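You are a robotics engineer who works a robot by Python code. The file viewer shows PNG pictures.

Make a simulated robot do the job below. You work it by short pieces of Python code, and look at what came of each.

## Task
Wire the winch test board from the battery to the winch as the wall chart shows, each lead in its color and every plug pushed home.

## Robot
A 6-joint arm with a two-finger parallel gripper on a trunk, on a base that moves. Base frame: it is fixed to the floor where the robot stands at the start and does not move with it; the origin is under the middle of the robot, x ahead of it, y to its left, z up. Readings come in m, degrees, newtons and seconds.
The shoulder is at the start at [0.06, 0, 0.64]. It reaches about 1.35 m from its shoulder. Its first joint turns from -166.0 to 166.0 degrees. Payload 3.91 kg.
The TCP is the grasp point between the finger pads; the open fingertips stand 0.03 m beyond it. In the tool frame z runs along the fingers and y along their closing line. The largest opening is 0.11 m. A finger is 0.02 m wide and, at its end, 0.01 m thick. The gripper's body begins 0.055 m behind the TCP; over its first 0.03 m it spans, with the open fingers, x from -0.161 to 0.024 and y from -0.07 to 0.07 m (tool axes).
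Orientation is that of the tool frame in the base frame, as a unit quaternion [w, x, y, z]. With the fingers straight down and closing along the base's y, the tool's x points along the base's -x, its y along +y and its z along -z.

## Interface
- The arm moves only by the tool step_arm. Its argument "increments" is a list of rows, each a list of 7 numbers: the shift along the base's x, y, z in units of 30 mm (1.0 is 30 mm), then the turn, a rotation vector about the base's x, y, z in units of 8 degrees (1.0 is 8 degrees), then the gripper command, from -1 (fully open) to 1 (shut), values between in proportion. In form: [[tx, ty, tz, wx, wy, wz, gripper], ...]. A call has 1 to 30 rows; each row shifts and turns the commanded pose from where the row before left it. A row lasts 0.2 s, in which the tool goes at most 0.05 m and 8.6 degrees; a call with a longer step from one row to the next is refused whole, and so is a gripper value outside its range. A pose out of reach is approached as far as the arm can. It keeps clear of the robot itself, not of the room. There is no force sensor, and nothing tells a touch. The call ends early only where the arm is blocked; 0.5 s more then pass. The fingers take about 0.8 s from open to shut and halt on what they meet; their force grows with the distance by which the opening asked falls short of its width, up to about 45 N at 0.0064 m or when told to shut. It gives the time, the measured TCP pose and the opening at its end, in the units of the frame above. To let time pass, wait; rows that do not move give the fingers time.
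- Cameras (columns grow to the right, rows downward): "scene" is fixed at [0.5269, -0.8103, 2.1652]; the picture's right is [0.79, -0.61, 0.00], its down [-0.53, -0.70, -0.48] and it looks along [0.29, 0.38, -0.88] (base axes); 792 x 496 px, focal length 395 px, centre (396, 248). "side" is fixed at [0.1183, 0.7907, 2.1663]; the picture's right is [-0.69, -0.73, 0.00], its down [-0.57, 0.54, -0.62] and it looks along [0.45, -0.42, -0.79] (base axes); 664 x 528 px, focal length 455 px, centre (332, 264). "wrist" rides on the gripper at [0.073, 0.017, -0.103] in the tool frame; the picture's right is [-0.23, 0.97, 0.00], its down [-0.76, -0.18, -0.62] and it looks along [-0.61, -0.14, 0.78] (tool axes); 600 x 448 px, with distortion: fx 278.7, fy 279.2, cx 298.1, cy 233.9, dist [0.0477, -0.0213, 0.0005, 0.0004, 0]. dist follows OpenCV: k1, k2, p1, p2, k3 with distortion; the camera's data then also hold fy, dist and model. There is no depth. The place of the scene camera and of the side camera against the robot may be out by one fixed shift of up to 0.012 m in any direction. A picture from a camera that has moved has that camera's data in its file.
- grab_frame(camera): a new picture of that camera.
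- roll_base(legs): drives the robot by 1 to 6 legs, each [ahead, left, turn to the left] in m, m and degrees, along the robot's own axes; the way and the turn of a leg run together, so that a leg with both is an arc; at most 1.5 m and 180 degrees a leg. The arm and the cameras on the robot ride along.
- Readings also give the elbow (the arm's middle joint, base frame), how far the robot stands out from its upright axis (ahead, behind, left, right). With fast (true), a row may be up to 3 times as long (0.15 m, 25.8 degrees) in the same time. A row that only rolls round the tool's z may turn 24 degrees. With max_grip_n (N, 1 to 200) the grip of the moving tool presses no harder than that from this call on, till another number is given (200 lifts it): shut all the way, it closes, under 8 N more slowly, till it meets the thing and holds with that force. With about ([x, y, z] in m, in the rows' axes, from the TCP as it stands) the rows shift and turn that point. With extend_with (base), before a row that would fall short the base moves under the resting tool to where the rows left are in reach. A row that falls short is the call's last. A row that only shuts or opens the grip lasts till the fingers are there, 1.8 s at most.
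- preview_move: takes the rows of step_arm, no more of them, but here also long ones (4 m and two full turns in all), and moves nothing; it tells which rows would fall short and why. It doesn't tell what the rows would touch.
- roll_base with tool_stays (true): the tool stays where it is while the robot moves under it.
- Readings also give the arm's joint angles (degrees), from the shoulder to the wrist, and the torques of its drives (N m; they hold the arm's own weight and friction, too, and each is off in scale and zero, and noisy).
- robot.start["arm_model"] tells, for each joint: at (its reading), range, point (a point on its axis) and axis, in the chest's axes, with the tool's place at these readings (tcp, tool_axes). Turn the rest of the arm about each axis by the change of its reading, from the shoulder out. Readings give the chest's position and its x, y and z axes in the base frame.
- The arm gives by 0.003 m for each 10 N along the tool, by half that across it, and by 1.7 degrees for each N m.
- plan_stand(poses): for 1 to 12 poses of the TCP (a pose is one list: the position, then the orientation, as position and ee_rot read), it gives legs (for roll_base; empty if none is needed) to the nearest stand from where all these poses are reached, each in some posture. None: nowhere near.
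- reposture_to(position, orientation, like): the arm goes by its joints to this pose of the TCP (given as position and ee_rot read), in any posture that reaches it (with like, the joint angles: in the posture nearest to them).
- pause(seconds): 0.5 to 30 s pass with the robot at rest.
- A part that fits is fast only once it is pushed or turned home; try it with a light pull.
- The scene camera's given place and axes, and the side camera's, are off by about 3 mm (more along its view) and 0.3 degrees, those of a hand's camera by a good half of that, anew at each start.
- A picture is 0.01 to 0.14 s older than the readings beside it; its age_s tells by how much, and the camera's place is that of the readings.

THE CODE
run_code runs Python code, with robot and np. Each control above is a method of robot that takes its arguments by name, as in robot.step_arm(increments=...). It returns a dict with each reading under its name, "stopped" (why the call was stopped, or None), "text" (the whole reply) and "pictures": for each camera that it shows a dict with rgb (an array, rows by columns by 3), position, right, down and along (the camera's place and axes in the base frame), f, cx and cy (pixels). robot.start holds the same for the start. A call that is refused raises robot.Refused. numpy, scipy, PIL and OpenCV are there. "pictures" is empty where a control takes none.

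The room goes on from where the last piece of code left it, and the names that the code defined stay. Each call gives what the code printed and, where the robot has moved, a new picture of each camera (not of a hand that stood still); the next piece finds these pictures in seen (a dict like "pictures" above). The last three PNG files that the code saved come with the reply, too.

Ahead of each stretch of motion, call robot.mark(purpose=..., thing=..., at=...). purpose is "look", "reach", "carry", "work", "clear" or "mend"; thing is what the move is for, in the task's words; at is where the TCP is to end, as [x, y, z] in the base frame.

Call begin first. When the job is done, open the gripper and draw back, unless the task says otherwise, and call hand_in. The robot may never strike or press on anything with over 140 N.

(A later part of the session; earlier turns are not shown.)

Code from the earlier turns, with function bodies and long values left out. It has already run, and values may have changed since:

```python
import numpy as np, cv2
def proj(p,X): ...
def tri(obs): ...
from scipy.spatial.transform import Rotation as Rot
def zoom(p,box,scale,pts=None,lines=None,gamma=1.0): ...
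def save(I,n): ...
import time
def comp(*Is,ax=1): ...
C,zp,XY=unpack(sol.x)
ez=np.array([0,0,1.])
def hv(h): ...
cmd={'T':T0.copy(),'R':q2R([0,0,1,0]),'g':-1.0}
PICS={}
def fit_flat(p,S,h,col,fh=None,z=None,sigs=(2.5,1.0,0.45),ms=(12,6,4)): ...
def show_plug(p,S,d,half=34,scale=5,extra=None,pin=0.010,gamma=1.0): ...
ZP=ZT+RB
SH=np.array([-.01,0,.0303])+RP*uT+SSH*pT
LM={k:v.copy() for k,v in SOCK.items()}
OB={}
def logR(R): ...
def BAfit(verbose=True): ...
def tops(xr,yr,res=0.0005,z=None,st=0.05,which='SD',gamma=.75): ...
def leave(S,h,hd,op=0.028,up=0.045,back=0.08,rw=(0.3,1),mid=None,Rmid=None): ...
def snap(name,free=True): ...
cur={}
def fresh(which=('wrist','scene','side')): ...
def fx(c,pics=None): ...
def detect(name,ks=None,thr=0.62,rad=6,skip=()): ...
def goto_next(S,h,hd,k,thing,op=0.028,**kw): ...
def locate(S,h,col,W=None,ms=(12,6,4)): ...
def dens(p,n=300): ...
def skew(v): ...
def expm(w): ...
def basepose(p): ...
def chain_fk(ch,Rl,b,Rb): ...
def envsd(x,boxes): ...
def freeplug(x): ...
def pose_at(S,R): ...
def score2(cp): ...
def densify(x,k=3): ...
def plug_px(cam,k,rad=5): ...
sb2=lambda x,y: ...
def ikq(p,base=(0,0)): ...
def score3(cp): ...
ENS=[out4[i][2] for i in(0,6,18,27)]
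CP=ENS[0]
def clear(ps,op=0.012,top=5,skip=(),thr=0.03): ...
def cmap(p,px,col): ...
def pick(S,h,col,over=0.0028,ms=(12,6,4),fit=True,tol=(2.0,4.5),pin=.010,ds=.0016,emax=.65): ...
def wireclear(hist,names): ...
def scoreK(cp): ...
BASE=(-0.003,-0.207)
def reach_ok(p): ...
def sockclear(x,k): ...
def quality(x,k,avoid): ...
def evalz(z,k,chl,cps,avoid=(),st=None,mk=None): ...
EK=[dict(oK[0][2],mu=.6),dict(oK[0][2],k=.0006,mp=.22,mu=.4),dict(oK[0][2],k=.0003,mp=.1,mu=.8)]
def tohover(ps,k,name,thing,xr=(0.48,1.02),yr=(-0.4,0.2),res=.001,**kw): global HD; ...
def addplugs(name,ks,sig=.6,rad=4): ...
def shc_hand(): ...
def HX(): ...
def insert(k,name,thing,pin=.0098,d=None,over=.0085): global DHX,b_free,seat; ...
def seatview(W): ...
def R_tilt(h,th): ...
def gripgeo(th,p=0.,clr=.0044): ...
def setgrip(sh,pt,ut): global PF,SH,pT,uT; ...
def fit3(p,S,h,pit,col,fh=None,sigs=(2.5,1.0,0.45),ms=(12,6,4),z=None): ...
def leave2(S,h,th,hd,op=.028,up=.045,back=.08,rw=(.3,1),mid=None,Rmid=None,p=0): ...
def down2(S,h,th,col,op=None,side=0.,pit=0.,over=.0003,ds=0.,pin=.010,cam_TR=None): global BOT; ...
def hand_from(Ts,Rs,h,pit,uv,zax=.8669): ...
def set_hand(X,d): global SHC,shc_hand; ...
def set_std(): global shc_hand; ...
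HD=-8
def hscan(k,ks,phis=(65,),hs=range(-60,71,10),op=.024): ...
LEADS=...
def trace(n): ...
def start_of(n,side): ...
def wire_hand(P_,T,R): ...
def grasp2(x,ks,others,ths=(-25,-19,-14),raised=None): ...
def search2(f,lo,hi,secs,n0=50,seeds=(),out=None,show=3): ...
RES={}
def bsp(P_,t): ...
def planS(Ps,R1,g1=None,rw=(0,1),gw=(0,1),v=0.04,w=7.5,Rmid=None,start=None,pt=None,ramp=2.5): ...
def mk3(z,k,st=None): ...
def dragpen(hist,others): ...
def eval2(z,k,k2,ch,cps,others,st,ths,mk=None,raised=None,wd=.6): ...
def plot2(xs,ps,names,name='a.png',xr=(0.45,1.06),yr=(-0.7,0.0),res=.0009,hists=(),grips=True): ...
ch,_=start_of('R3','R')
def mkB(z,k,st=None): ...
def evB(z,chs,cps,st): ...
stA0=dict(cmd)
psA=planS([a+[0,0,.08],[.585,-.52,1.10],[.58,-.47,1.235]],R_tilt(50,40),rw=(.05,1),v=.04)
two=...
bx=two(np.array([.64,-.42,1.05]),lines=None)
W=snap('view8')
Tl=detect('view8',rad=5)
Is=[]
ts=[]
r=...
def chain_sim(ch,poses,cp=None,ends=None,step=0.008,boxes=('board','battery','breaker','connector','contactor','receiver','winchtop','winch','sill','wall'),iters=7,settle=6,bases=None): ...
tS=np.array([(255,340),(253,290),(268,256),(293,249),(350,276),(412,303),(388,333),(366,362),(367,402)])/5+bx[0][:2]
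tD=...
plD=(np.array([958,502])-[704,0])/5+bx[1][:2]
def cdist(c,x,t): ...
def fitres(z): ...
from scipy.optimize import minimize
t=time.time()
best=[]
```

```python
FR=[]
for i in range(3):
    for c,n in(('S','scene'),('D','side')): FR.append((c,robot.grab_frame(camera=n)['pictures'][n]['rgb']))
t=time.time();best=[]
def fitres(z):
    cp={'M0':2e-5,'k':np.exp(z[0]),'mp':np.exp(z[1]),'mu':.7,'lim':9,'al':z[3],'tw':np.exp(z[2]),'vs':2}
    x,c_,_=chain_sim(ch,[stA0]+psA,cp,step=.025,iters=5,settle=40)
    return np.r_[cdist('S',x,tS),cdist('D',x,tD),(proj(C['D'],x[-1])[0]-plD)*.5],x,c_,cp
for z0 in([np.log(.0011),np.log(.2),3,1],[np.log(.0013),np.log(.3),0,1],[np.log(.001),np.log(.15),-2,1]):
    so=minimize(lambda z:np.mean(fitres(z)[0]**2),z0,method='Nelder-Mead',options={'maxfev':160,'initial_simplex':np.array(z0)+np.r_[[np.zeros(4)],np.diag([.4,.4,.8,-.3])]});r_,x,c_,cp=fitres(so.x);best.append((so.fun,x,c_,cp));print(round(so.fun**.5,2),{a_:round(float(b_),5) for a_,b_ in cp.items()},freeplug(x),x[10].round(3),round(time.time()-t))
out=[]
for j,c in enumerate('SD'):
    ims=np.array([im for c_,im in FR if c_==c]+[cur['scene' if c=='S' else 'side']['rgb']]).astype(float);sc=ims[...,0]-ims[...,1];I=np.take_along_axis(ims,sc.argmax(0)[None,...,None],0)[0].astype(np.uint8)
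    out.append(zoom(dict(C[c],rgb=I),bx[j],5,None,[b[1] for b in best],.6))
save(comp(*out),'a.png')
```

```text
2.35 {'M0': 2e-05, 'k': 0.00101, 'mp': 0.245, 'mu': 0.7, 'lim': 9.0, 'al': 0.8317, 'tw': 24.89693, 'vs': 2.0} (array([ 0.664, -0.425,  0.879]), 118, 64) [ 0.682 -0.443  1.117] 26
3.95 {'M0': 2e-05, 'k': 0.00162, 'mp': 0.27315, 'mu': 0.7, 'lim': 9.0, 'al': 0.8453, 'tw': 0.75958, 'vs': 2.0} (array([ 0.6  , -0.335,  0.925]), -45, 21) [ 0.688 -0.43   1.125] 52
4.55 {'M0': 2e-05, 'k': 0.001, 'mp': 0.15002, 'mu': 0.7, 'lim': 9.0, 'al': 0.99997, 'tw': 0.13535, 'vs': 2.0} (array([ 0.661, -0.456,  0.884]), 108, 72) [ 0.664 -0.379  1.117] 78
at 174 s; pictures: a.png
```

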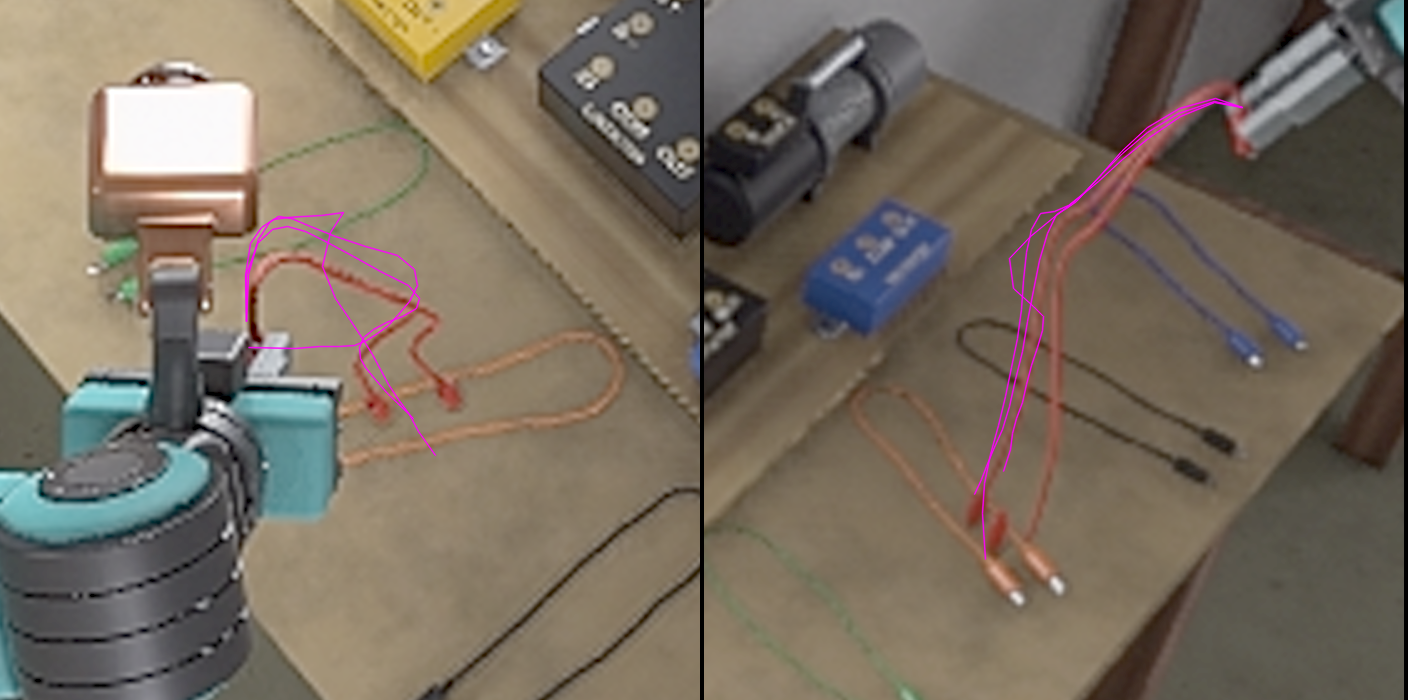

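```python
cpN=dict(best[0][3],vs=8)
for nm,cp in(('new',cpN),('ENS0',ENS[0]),('EK0',EK[0]),('ENS0 tw',dict(ENS[0],tw=25)),('EK0 tw',dict(EK[0],tw=25))):
    o=[]
    for f in(score2,score3,scoreK):
        try:
            r=f(cp);o.append(np.round(r[0] if isinstance(r,tuple) else r,4))
        except Exception as e_: o.append(repr(e_)[:50])
    print(nm,o)
```

```text
new [np.float64(0.1178), np.float64(0.1468), np.float64(0.0426)]
ENS0 [np.float64(0.0398), np.float64(0.0301), np.float64(0.0808)]
EK0 [np.float64(0.1342), np.float64(0.1394), np.float64(0.0117)]
ENS0 tw [np.float64(0.0744), np.float64(0.1519), np.float64(0.0813)]
EK0 tw [np.float64(0.1266), np.float64(0.1448), np.float64(0.0095)]
at 174 s; pictures: none, as the robot has not moved
```

```python
for ps_,pd_ in(((448,395),(997,535)),((378,407),(977,510))):
    print(tri([(C['S'],*(np.array(ps_)/5+bx[0][:2])),(C['D'],*((np.array(pd_)-[704,0])/5+bx[1][:2]))]))
CPB=[dict(cpN,M0=1e-4,k=.00115,mp=.22,al=.9),dict(cpN,M0=2e-4,k=.0011,mp=.2,al=1,tw=3,lim=.7),dict(cpN,M0=1e-4,k=.0008,mp=.15,al=1,tw=25,mu=.5)]
chB=[]
for cp in CPB:
    x,c_,_=chain_sim(ch,[stA0]+psA,dict(cp,vs=2),step=.02,iters=5,settle=40);chB.append(c_);print(freeplug(x),x[10].round(3))
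LEADS['orange']=((.579,-.384),-20,[(.68,-.416),(.72,-.430),(.77,-.445),(.793,-.458),(.797,-.474),(.788,-.488),(.765,-.490),(.73,-.476),(.69,-.460),(.66,-.449)],(.5684,-.4176),-20)
oth=np.concatenate([trace(n) for n in('orange','green','K2')])
stB=dict(cmd)
loB=[.48,-.48,1.1,.48,-.42,.96,20,20,18];hiB=[.68,-.25,1.32,.8,-.15,1.25,85,65,55]
RES['B']=search2(lambda z:evB(z,chB,CPB,stB),loB,hiB,240,n0=40,seeds=[RES['B0'][0][1],RES['B1'][0][1],RES['B01'][0][1]])
o=RES['B'][0];hs=[chain_sim(c_,[stB]+o[3]+[pose_at(LM['out+'],o[3][-1]['R'])],cp,step=.012)[2] for c_,cp in zip(chB,CPB)]
plot2(o[2],o[3],['orange','green','K2'],hists=hs);save(tops((0.50,0.9),(-0.65,-0.12),.0008,st=.05),'b.png')
```

```text
(array([ 0.6667, -0.4259,  0.8524]), [28.9, 28.9])
(array([ 0.6497, -0.4068,  0.8855]), [0.4, 0.4])
(array([ 0.622, -0.42 ,  0.88 ]), 88, 66) [ 0.674 -0.402  1.117]
(array([ 0.549, -0.421,  0.904]), 31, 74) [ 0.666 -0.394  1.12 ]
(array([ 0.594, -0.417,  0.87 ]), 61, 74) [ 0.667 -0.427  1.105]
n 696
  -0.027 0.001 19 [ 0.68 -0.48  1.29  0.68 -0.42  0.98 32.77 57.49 55.  ] [(array([ 0.692, -0.323,  0.866]), 56, -1), (array([ 0.675, -0.322,  0.866]), 56, 0), (array([ 0.695, -0.323,  0.866]), 56, -1)]
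  -0.027 0.001 19 [ 0.68 -0.48  1.28  0.71 -0.42  0.98 40.19 65.   55.  ] [(array([ 0.694, -0.324,  0.866]), 57, -1), (array([ 0.676, -0.323,  0.866]), 56, 0), (array([ 0.697, -0.324,  0.866]), 56, -1)]
  -0.027 0.001 19 [ 0.68 -0.48  1.29  0.74 -0.42  0.96 36.88 65.   55.  ] [(array([ 0.695, -0.325,  0.866]), 57, -1), (array([ 0.679, -0.323,  0.866]), 57, 0), (array([ 0.702, -0.325,  0.866]), 58, -1)]
at 174 s; pictures: a.png, b.png
```

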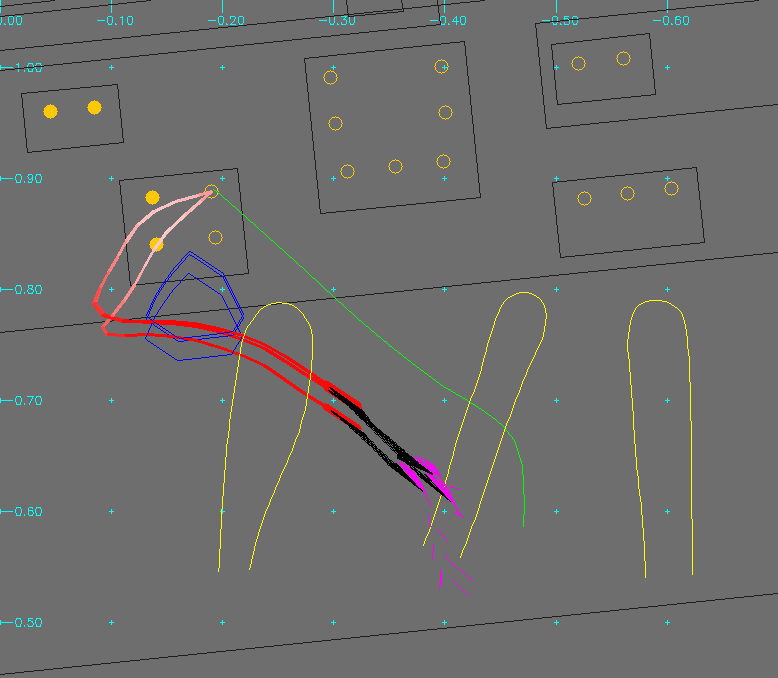

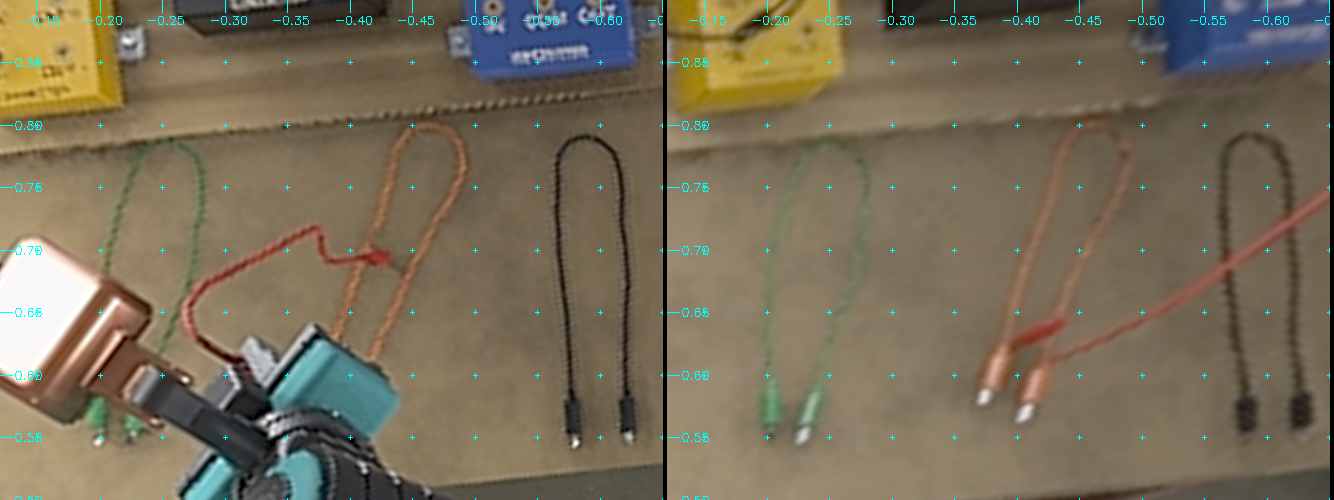

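```python
hscan('out+',[],(65,),range(50,95,5))
def evB(z,chs,cps,st):
    out=[]
    for c_,cp in zip(chs,cps):
        out.append(eval2(z,'out+','B+',c_,[cp],oth,st,(-25,-19,-14),mkB))
        if out[-1][1] is None: return out[-1]
    sc=[]
    for o in out:
        w=densify(o[1][0]);d=np.linalg.norm(w-[.845,-.145,.965],axis=1).min();m=(w[:,0]>.82)&(w[:,0]<.87)
        sc.append(o[0]-max(0,w[m,1].max()+.15)*.1-max(0,.02-d)*.3 if m.any() else o[0])
    return (np.mean(sc)+min(sc))/2,[o[1][0] for o in out],out[0][2],min(o[3] for o in out)
loB=[.48,-.48,1.15,.48,-.42,.96,20,20,40];hiB=[.68,-.25,1.34,.8,-.15,1.25,95,65,75]
RES['B']=search2(lambda z:evB(z,chB,CPB,stB),loB,hiB,240,n0=50)
o=RES['B'][0];hs=[chain_sim(c_,[stB]+o[3]+[pose_at(LM['out+'],o[3][-1]['R'])],cp,step=.012)[2] for c_,cp in zip(chB,CPB)]
plot2(o[2],o[3],['orange','green','K2'],hists=hs);print([grasp2(x,['out+'],oth) for x in o[2]])
```

```text
out+ 65 50:ok 55:ok 60:ok 65:ok 70:ok 75:ok 80:4(cam/tactor) 85:-7(cam/tactor) 90:-18(cam/tactor)
n 678
  -0.002 0.003 18 [ 0.67 -0.42  1.16  0.6  -0.42  1.02 67.54 33.15 75.  ] [(array([ 0.683, -0.334,  0.866]), 59, 0), (array([ 0.645, -0.323,  0.866]), 51, 0), (array([ 0.683, -0.32 ,  0.866]), 55, -1)]
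  -0.002 0.003 18 [ 0.65 -0.41  1.19  0.6  -0.42  1.01 72.11 36.   75.  ] [(array([ 0.683, -0.334,  0.866]), 59, 0), (array([ 0.643, -0.322,  0.866]), 51, 0), (array([ 0.683, -0.32 ,  0.866]), 55, -1)]
  -0.003 0.003 19 [ 0.67 -0.4   1.17  0.63 -0.42  0.96 60.56 26.93 75.  ] [(array([ 0.683, -0.334,  0.866]), 59, 0), (array([ 0.645, -0.324,  0.866]), 51, 0), (array([ 0.683, -0.321,  0.866]), 55, -1)]
[(np.float64(0.012830328530715567), -14), (0.026, -14), (np.float64(0.0027523151127022746), -14)]
at 174 s; pictures: a.png
```

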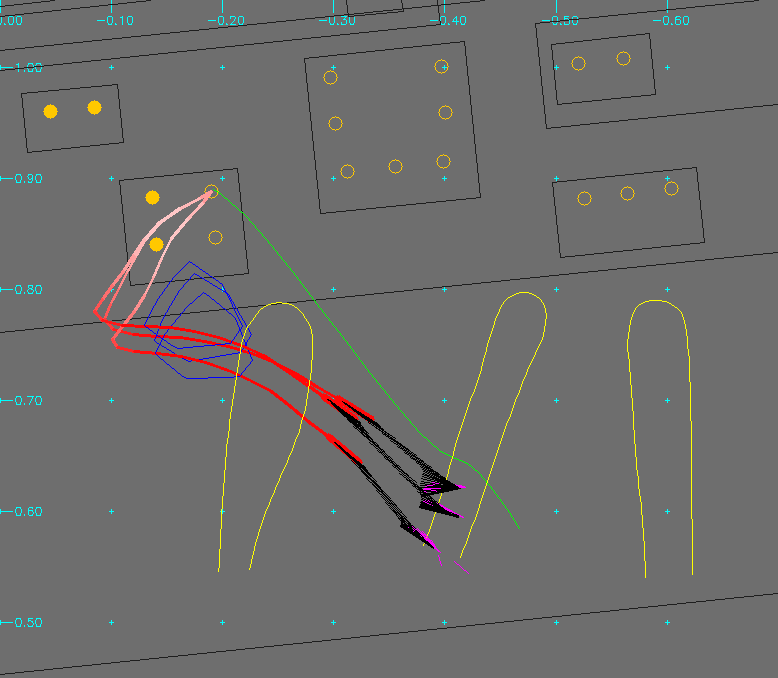

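```python
for z in([.57,-.42,1.22,.56,-.40,1.0,68,50,70],[.57,-.40,1.24,.57,-.40,1.0,68,50,70],[.56,-.44,1.22,.55,-.42,1.0,68,50,70]):
    o=evB(np.array(z),chB,CPB,stB);print(round(o[0],3),len(o[2]),[freeplug(x) for x in o[1]],[np.round(grasp2(x,['out+'],oth),3) for x in o[1]])
psB=mkB(np.array([.57,-.42,1.23,.56,-.41,1.0,68,50,70]),'out+');print(clear(psB),[ikq(p,BASE)[:2] for p in psB[::3]])
print(np.array([p['T']+p['R']@SH for p in psB])[::2].round(3))
```

```text
-0.021 19 [(array([ 0.684, -0.328,  0.866]), 58, 0), (array([ 0.642, -0.317,  0.866]), 50, 0), (array([ 0.684, -0.315,  0.866]), 54, -1)] [array([  0.009, -14.   ]), array([  0.026, -14.   ]), array([  0.001, -14.   ])]
-0.018 19 [(array([ 0.683, -0.327,  0.866]), 57, 0), (array([ 0.636, -0.308,  0.866]), 47, 0), (array([ 0.684, -0.316,  0.866]), 54, -1)] [array([  0.007, -14.   ]), array([  0.022, -14.   ]), array([  0.001, -14.   ])]
-0.022 19 [(array([ 0.684, -0.328,  0.866]), 58, 0), (array([ 0.642, -0.318,  0.866]), 50, 0), (array([ 0.684, -0.316,  0.866]), 54, -1)] [array([  0.009, -14.   ]), array([  0.026, -14.   ]), array([  0.001, -14.   ])]
[(('camera', 'contactor'), 29, 18)] [(5, 106), (0, 100), (3, 96), (9, 92), (15, 87), (22, 82), (25, 79)]
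[[ 0.579 -0.463  1.234]
 [ 0.574 -0.429  1.192]
 [ 0.582 -0.407  1.125]
 [ 0.609 -0.385  1.065]
 [ 0.658 -0.353  1.026]
 [ 0.716 -0.317  1.006]
 [ 0.776 -0.279  0.996]
 [ 0.835 -0.24   0.989]
 [ 0.885 -0.199  0.964]
 [ 0.89  -0.192  0.938]]
at 174 s; pictures: none, as the robot has not moved
```

```python
print(tohover(psB,'out+','hover9','third red lead to connector OUT+',xr=(0.48,1.02),yr=(-0.55,0.05),res=.0009))
```

```text
hover9 n 19 t 178.6 err mm [-2.2  0.2 -2.3] deg [-0.16  0.11 -0.14] open 0.0114 q [13.4, 19.4, 0.0, 89.2, 67.7, 76.5, -104.7] tq [-1.09, -46.67, 1.13, -19.35, 1.39, 0.15, 0.41] 
BA rms 0.73 mount [ 0.7 -0.  -4.2 -1.5 -2.7 -2.6] cb [-2.   1.2  0.3] ep [ 1.   0.1 -1.6] bad []
offset [  0.2   3.3 -20.9] +- [0.3 0.6 0.1]
True
at 179 s; pictures: scene, wrist, side, a.png, b.png
```

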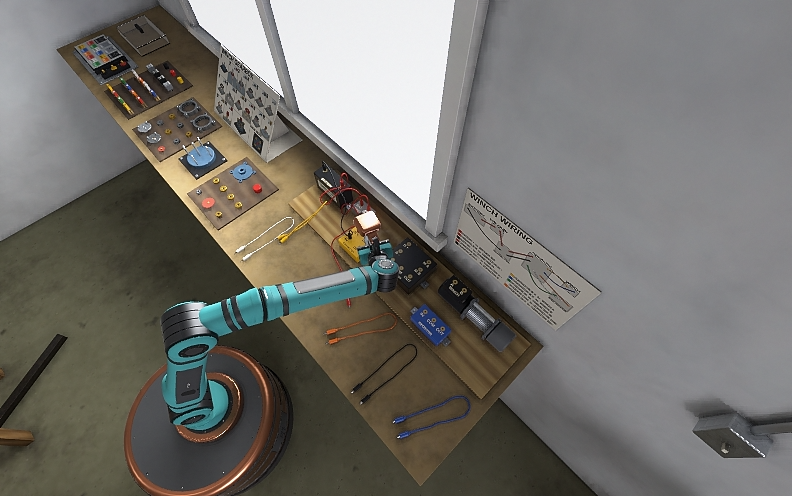

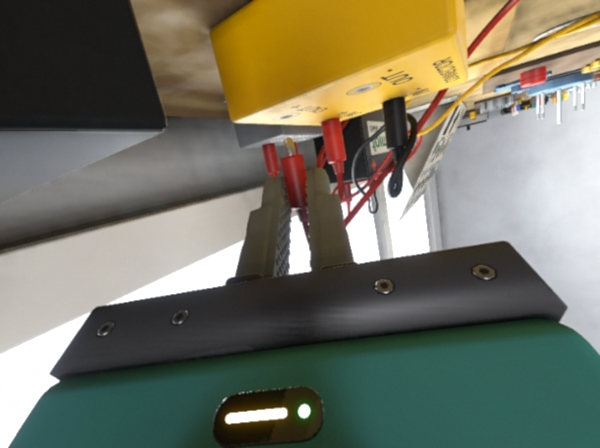

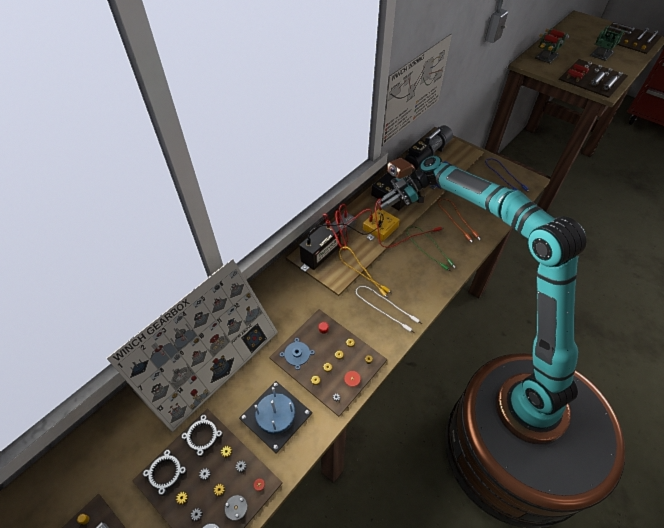

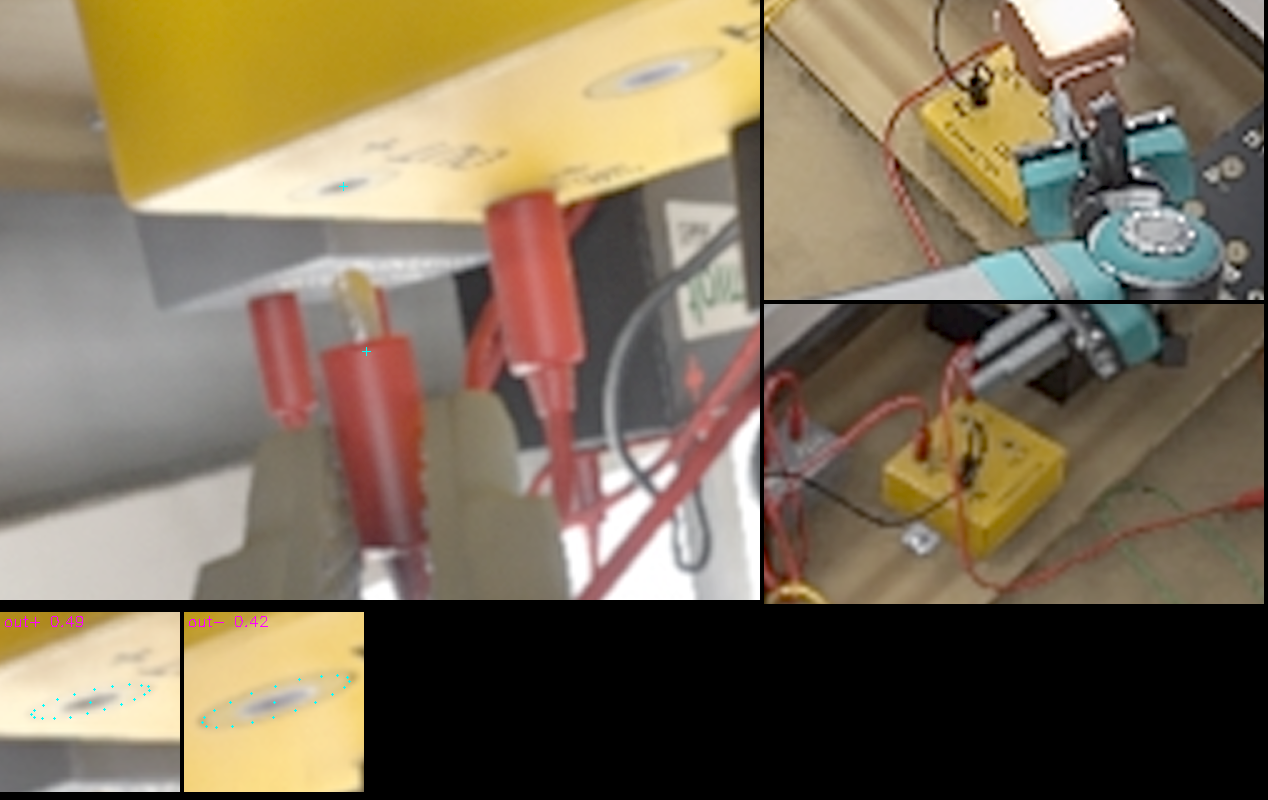

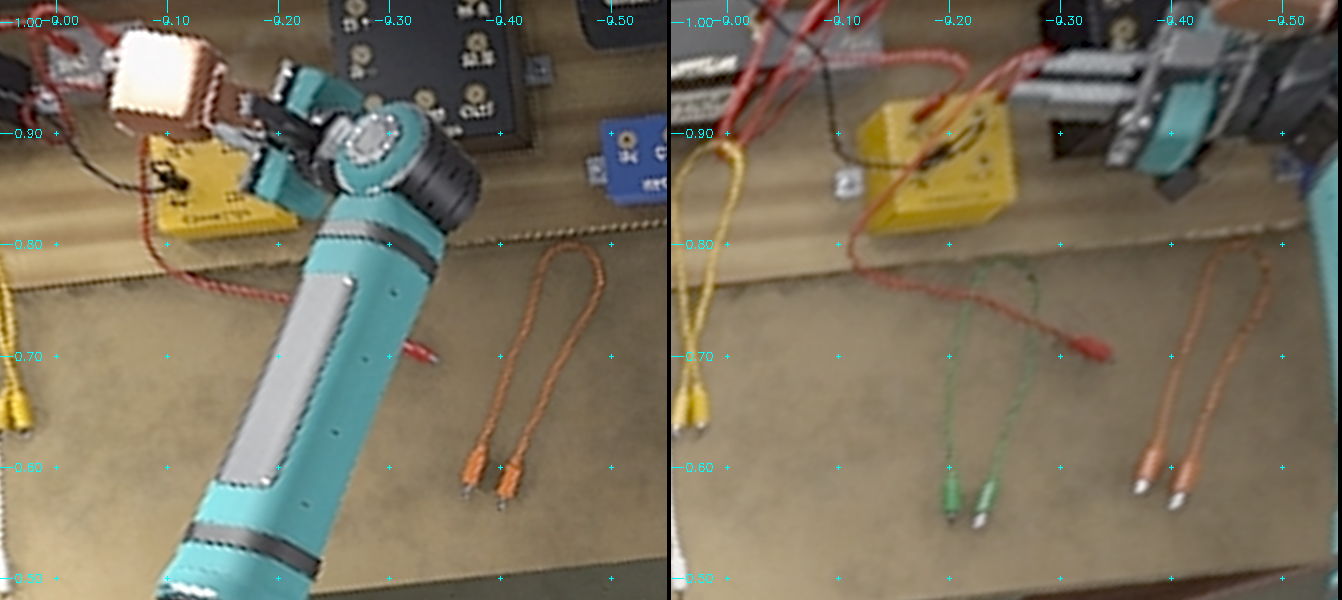

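```python
I=addplugs('hover9',['in+','in-','brk aux']);OFFS=BAfit();d,sg=OFFS('hover9','out+',shc_hand());print((d*1e3).round(1),(sg*1e3).round(1));save(I,'a.png')
```

```text
hover9 in+ 1.64 [0.2 0.1]
hover9 in- 2.12 [-1.1  0.3]
hover9 brk aux 1.75 [-0.7  0.1]
BA rms 0.74 mount [ 0.8  0.  -4.1 -1.7 -2.7 -2.6] cb [-2.   1.2  0.3] ep [ 1.   0.1 -0.7] bad []
[  0.3   3.5 -20.9] [0.2 0.5 0.1]
at 179 s; pictures: a.png
```

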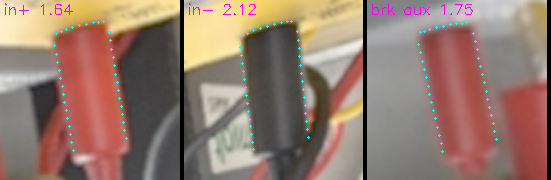

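```python
print(insert('out+','hover9','red plug in connector OUT+',over=.0075))
save(tops((0.6,0.96),(-0.45,-0.0),.0006,st=.05),'b.png')
```

```text
d [  0.3   3.5 -20.9]
half n 5 t 179.8 err mm [-3.6  2.1  3.8] deg [-0.1  -0.21 -0.43] open 0.0114 q [13.1, 19.6, 0.0, 90.5, 68.3, 75.5, -106.2] tq [-0.96, -42.3, 1.14, -14.86, 0.13, 0.45, 0.37] 
lag 5.3
home n 4 t 180.7 err mm [-2.5 -0.3  6.8] deg [ 0.38 -0.61 -0.52] open 0.0114 q [13.1, 19.8, 0.0, 91.1, 69.2, 75.2, -107.3] tq [-3.85, -33.54, 1.16, -8.92, -2.32, 0.45, 0.5] 
gap 1.6
pull n 4 t 181.6 err mm [-3.  -0.1 -2.5] deg [-0.62  0.48 -0.14] open 0.0114 q [13.0, 19.7, 0.0, 90.5, 67.6, 75.5, -105.8] tq [-2.8, -53.69, 1.18, -23.79, 3.55, 0.59, 0.22] 
gap in pull 1.1
True
at 182 s; pictures: scene, wrist, side, a.png, b.png
```

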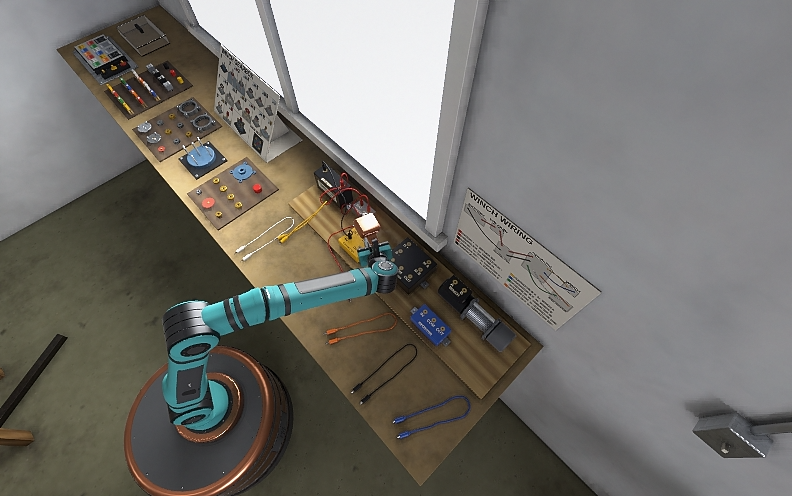

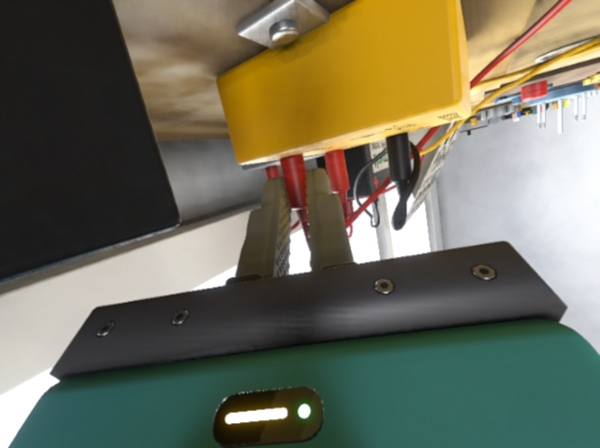

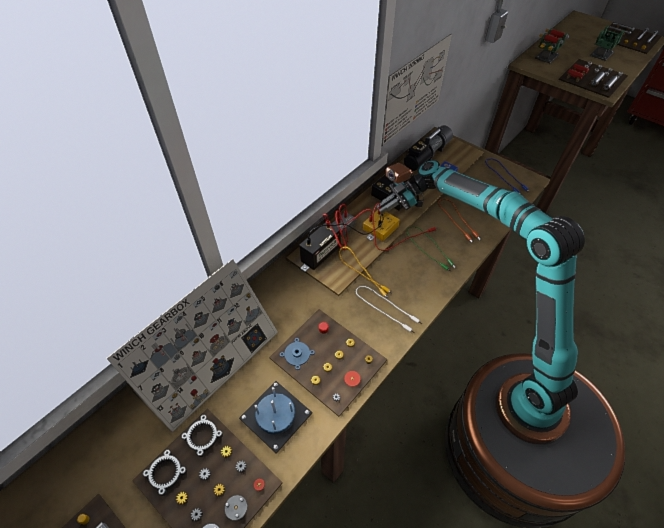

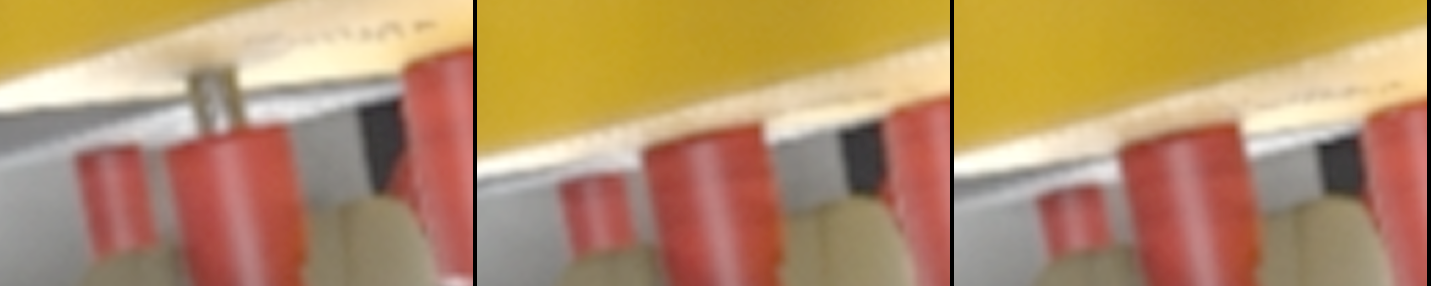

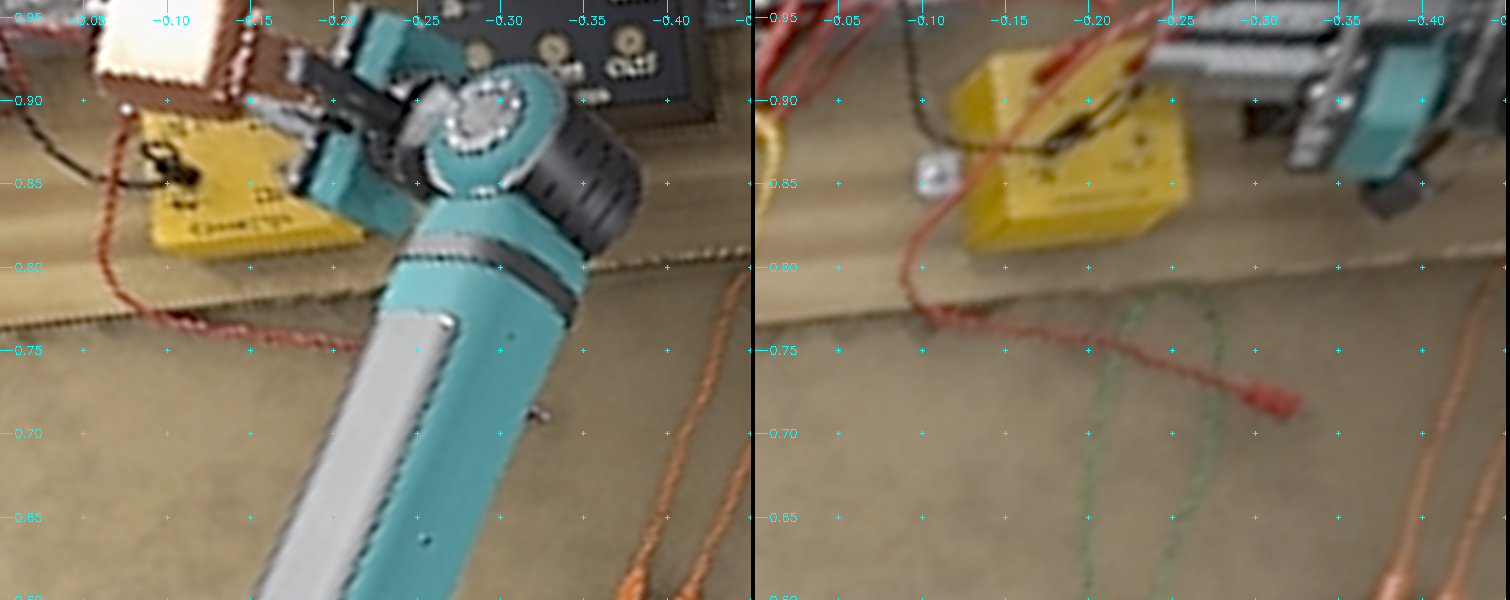

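```python
W=snap('seat9',free=False);I=addplugs('seat9',['in+','in-']);OFFS=BAfit();d,sg=OFFS('seat9','out+',shc_hand());print((d*1e3).round(1),(sg*1e3).round(1))
cam=PICS['seat9']['cam'];uv,q,dd,I2=plug_px(cam,'out+',4);print(dd)
ringl=lambda X,r:X+r*np.c_[np.cos(np.linspace(0,2*np.pi,40)),np.sin(np.linspace(0,2*np.pi,40)),np.zeros(40)]
save(comp(comp(zoom(cam,(255,125,365,215),7,None,None,.6),zoom(cam,(255,125,365,215),7,None,[ringl(LM[k_],.006) for k_ in('out+','in+')],.6)),comp(I,I2),ax=0),'a.png')
```

```text
seat9 in+ 1.72 [ 2.1 -0.4]
seat9 in- 2.07 [ 0.6 -0.2]
BA rms 0.76 mount [ 0.8 -0.  -4.3 -1.8 -2.6 -2.6] cb [-2.   1.3  0.3] ep [ 1.1 -0.1 -1. ] bad []
[ 0.5  0.2 -1.1] [0.3 0.6 0.2]
[0.0177 0.2848]
at 182 s; pictures: a.png
```

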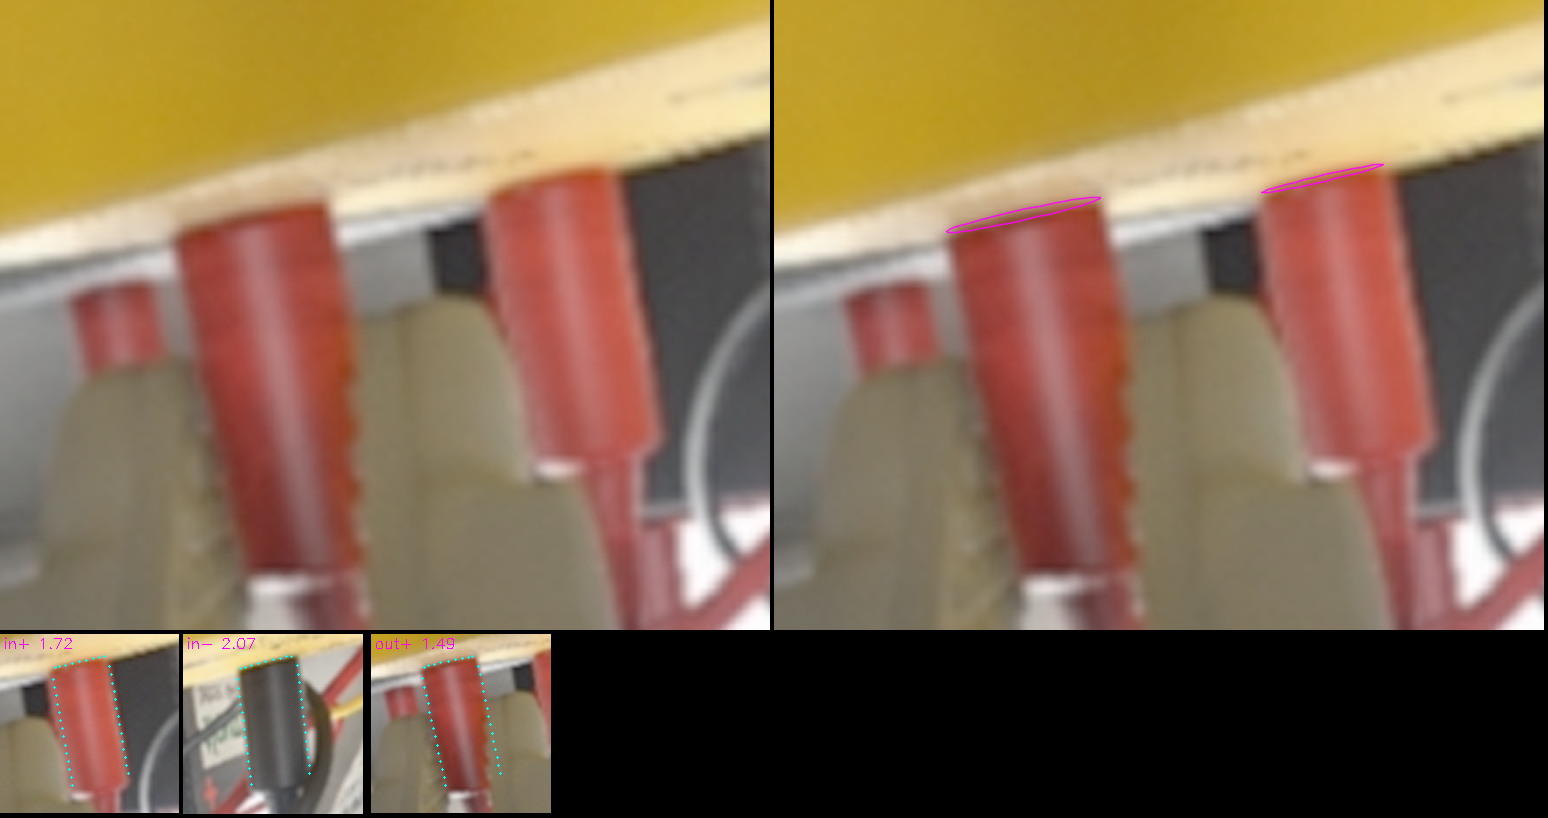

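```python
S4,h4,e=fit_flat(fx('D'),np.array([.714,-.322,ZP]),70,'red',ms=(5,4,3),sigs=(1,.8,.6));print(S4,h4,e)
def WR(pts): return dens(np.array(pts,float),80)
wr3=WR([(.888,-.19,.95),(.883,-.17,.985),(.86,-.125,.975),(.825,-.09,.925),(.795,-.08,.885),(.772,-.10,.868),(.76,-.17,.863),(.75,-.23,.863),(.728,-.285,.865)])
two(np.array([.8,-.2,.9]),45,8,[wr3])
for dh in(0,4,8,12):
    for th in(-25,-18):
        R_=R_tilt(h4+dh,th);T_=S4-R_@gripgeo(th)[0];print(dh,th,clear([{'T':T_,'R':R_}],.028,4),round(wire_hand(wr3,T_,R_),3))
```

```text
[ 0.7163 -0.3226  0.866 ] 70.62579976016983 0.1613187353978523
0 -25 [(('housing', 'connector'), -7, 0), (('fingers', 'table'), -1, 0), (('housing', 'board'), 10, 0), (('housing', 'table'), 18, 0)] 0.015
0 -18 [(('fingers', 'table'), -1, 0), (('housing', 'connector'), 0, 0), (('housing', 'plug in-'), 24, 0)] 0.035
4 -25 [(('fingers', 'table'), -1, 0), (('housing', 'connector'), 5, 0), (('housing', 'board'), 10, 0), (('housing', 'table'), 18, 0)] 0.015
4 -18 [(('fingers', 'table'), -1, 0), (('housing', 'connector'), 7, 0)] 0.037
8 -25 [(('fingers', 'table'), -1, 0), (('housing', 'board'), 14, 0), (('housing', 'table'), 18, 0), (('housing', 'connector'), 18, 0)] 0.015
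8 -18 [(('fingers', 'table'), -1, 0), (('housing', 'connector'), 19, 0)] 0.037
12 -25 [(('fingers', 'table'), -1, 0), (('housing', 'table'), 18, 0), (('housing', 'board'), 22, 0)] 0.015
12 -18 [(('fingers', 'table'), -1, 0)] 0.037
at 182 s; pictures: a.png
```

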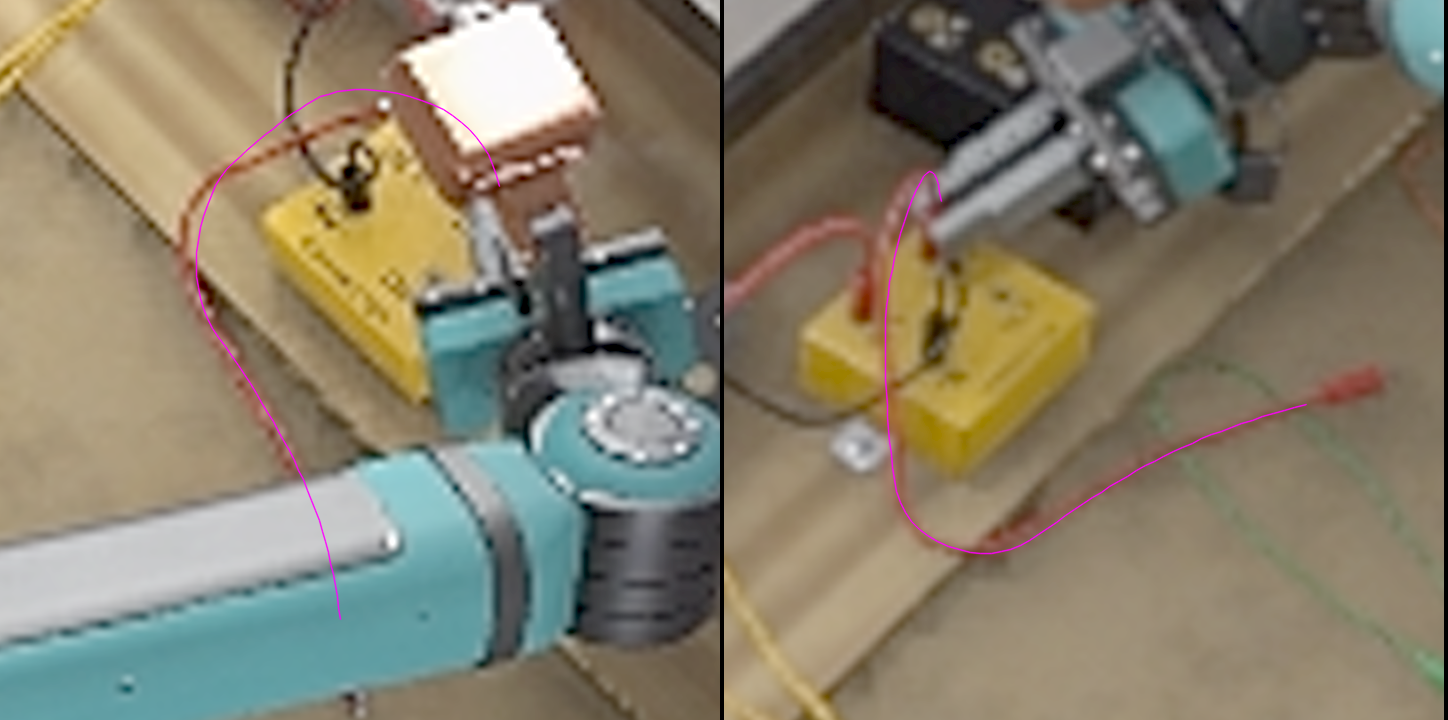

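```python
p0,ps=leave(S4,78,HD,.026,back=.06,rw=(.25,1));print([round(wire_hand(wr3,p['T'],p['R']),3) for p in ps])
print(goto_next(S4,78,HD,'connector OUT+','free plug of the third red lead',op=.026,back=.06,rw=(.25,1)))
S_,h_,e,cam,T,R=locate(S4,h4,'red');print(S_,h_,e)
save(comp(show_plug(cam,S_,hv(h_),36,6),cur['wrist']['rgb']),'a.png')
```

```text
[np.float64(0.079), np.float64(0.099), np.float64(0.117), np.float64(0.138), np.float64(0.151), np.float64(0.161), np.float64(0.163), np.float64(0.153), np.float64(0.139), np.float64(0.122), np.float64(0.104), np.float64(0.086), np.float64(0.071), np.float64(0.062), np.float64(0.06), np.float64(0.054), np.float64(0.051)]
17 [(('fingers', 'plug out+'), 4, 0), (('fingers', 'connector'), 14, 0), (('body', 'contactor'), 20, 0), (('camera', 'contactor'), 28, 0), (('housing', 'connector'), 29, 16)] at grip [(('fingers', 'table'), 0, 0), (('housing', 'board'), 13, 0), (('housing', 'connector'), 16, 0), (('housing', 'table'), 19, 0)]
open n 1 t 182.3 err mm [-0.9  2.1  1.7] deg [-0.39  0.21 -0.4 ] open 0.0264 q [12.9, 19.7, 0.0, 90.4, 67.9, 75.5, -105.8] tq [-0.22, -46.64, 1.11, -19.32, 1.42, 0.3, 0.37] 
pre n 17 t 186.9 err mm [-2.4  0.8 -0.9] deg [-0.46  0.02 -0.13] open 0.0264 q [0.1, 8.7, 0.0, 96.1, -25.2, 81.3, -73.1] tq [0.01, -36.48, 0.82, -19.44, -0.38, -0.04, 0.3] 
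True
[ 0.7112 -0.3194  0.866 ] 70.08126034087847 0.29629865825521123
at 187 s; pictures: scene, wrist, side, a.png
```

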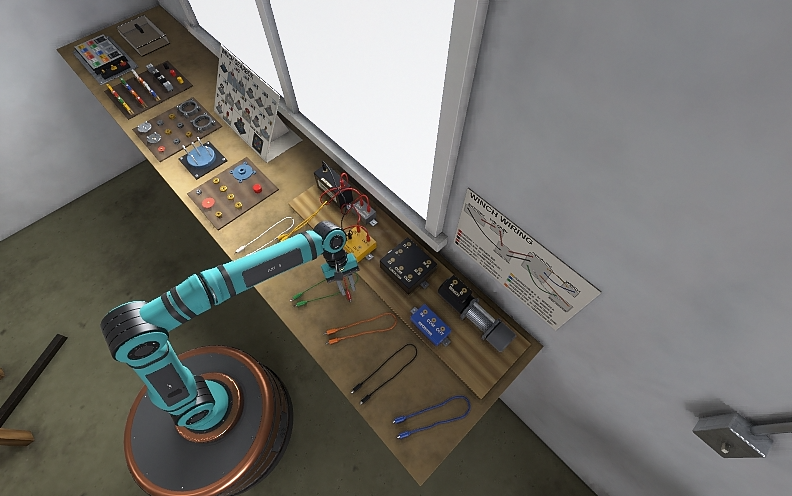

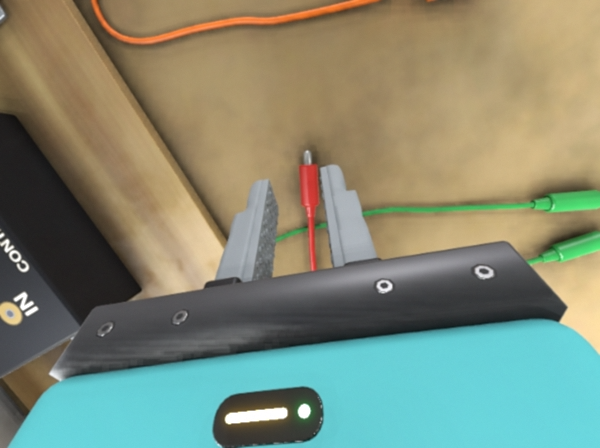

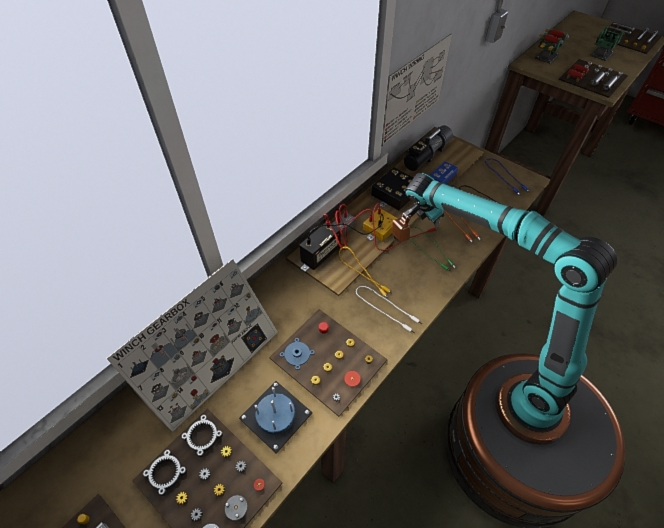

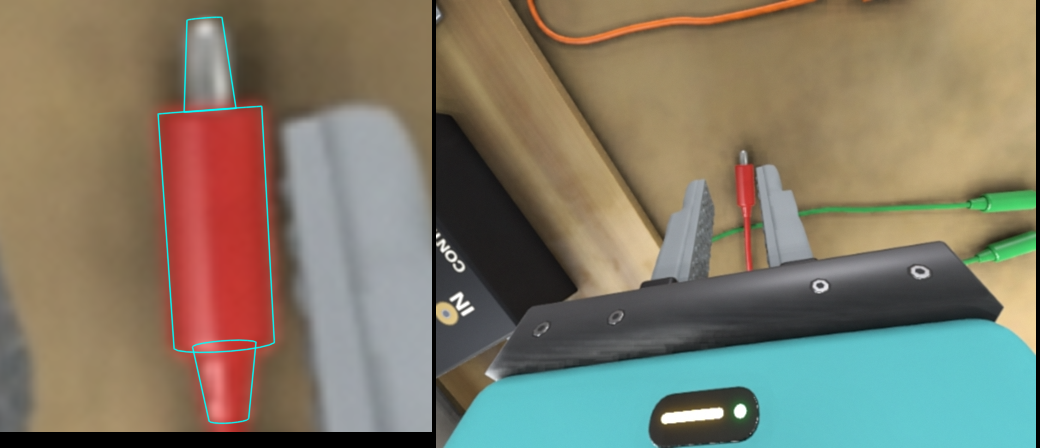

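```python
hh=76;print(pick(S_-.0016*np.cross(ez,hv(hh)),hh,'red',fit=False))
```

```text
plug [ 0.7128 -0.3198  0.866 ] 76 0
[(('fingers', 'table'), -3, 0), (('housing', 'board'), 8, 0), (('housing', 'connector'), 10, 0)]
down n 5 t 188.3 err mm [-3.5  0.7  3.8] deg [-0.41  0.07  0.19] open 0.0263 q [-0.2, 9.7, 0.0, 99.5, -25.3, 78.1, -69.5] tq [0.18, -34.35, 0.96, -16.19, -0.04, 0.08, 0.32] 
at bottom: along 1.0 side 1.6 dh -5.9 e 0.29 corner z 0.8609
close n 1 t 188.8 err mm [-3.3  1.   2.9] deg [-0.6   0.14 -0.33] open 0.0114 q [-0.2, 9.8, 0.0, 99.5, -25.2, 78.3, -69.1] tq [-0.64, -33.5, 0.5, -17.66, -0.33, -0.56, 0.37] 
in hand [ 1.57 -0.01] 158.1
True
at 189 s; pictures: scene, wrist, side, a.png
```

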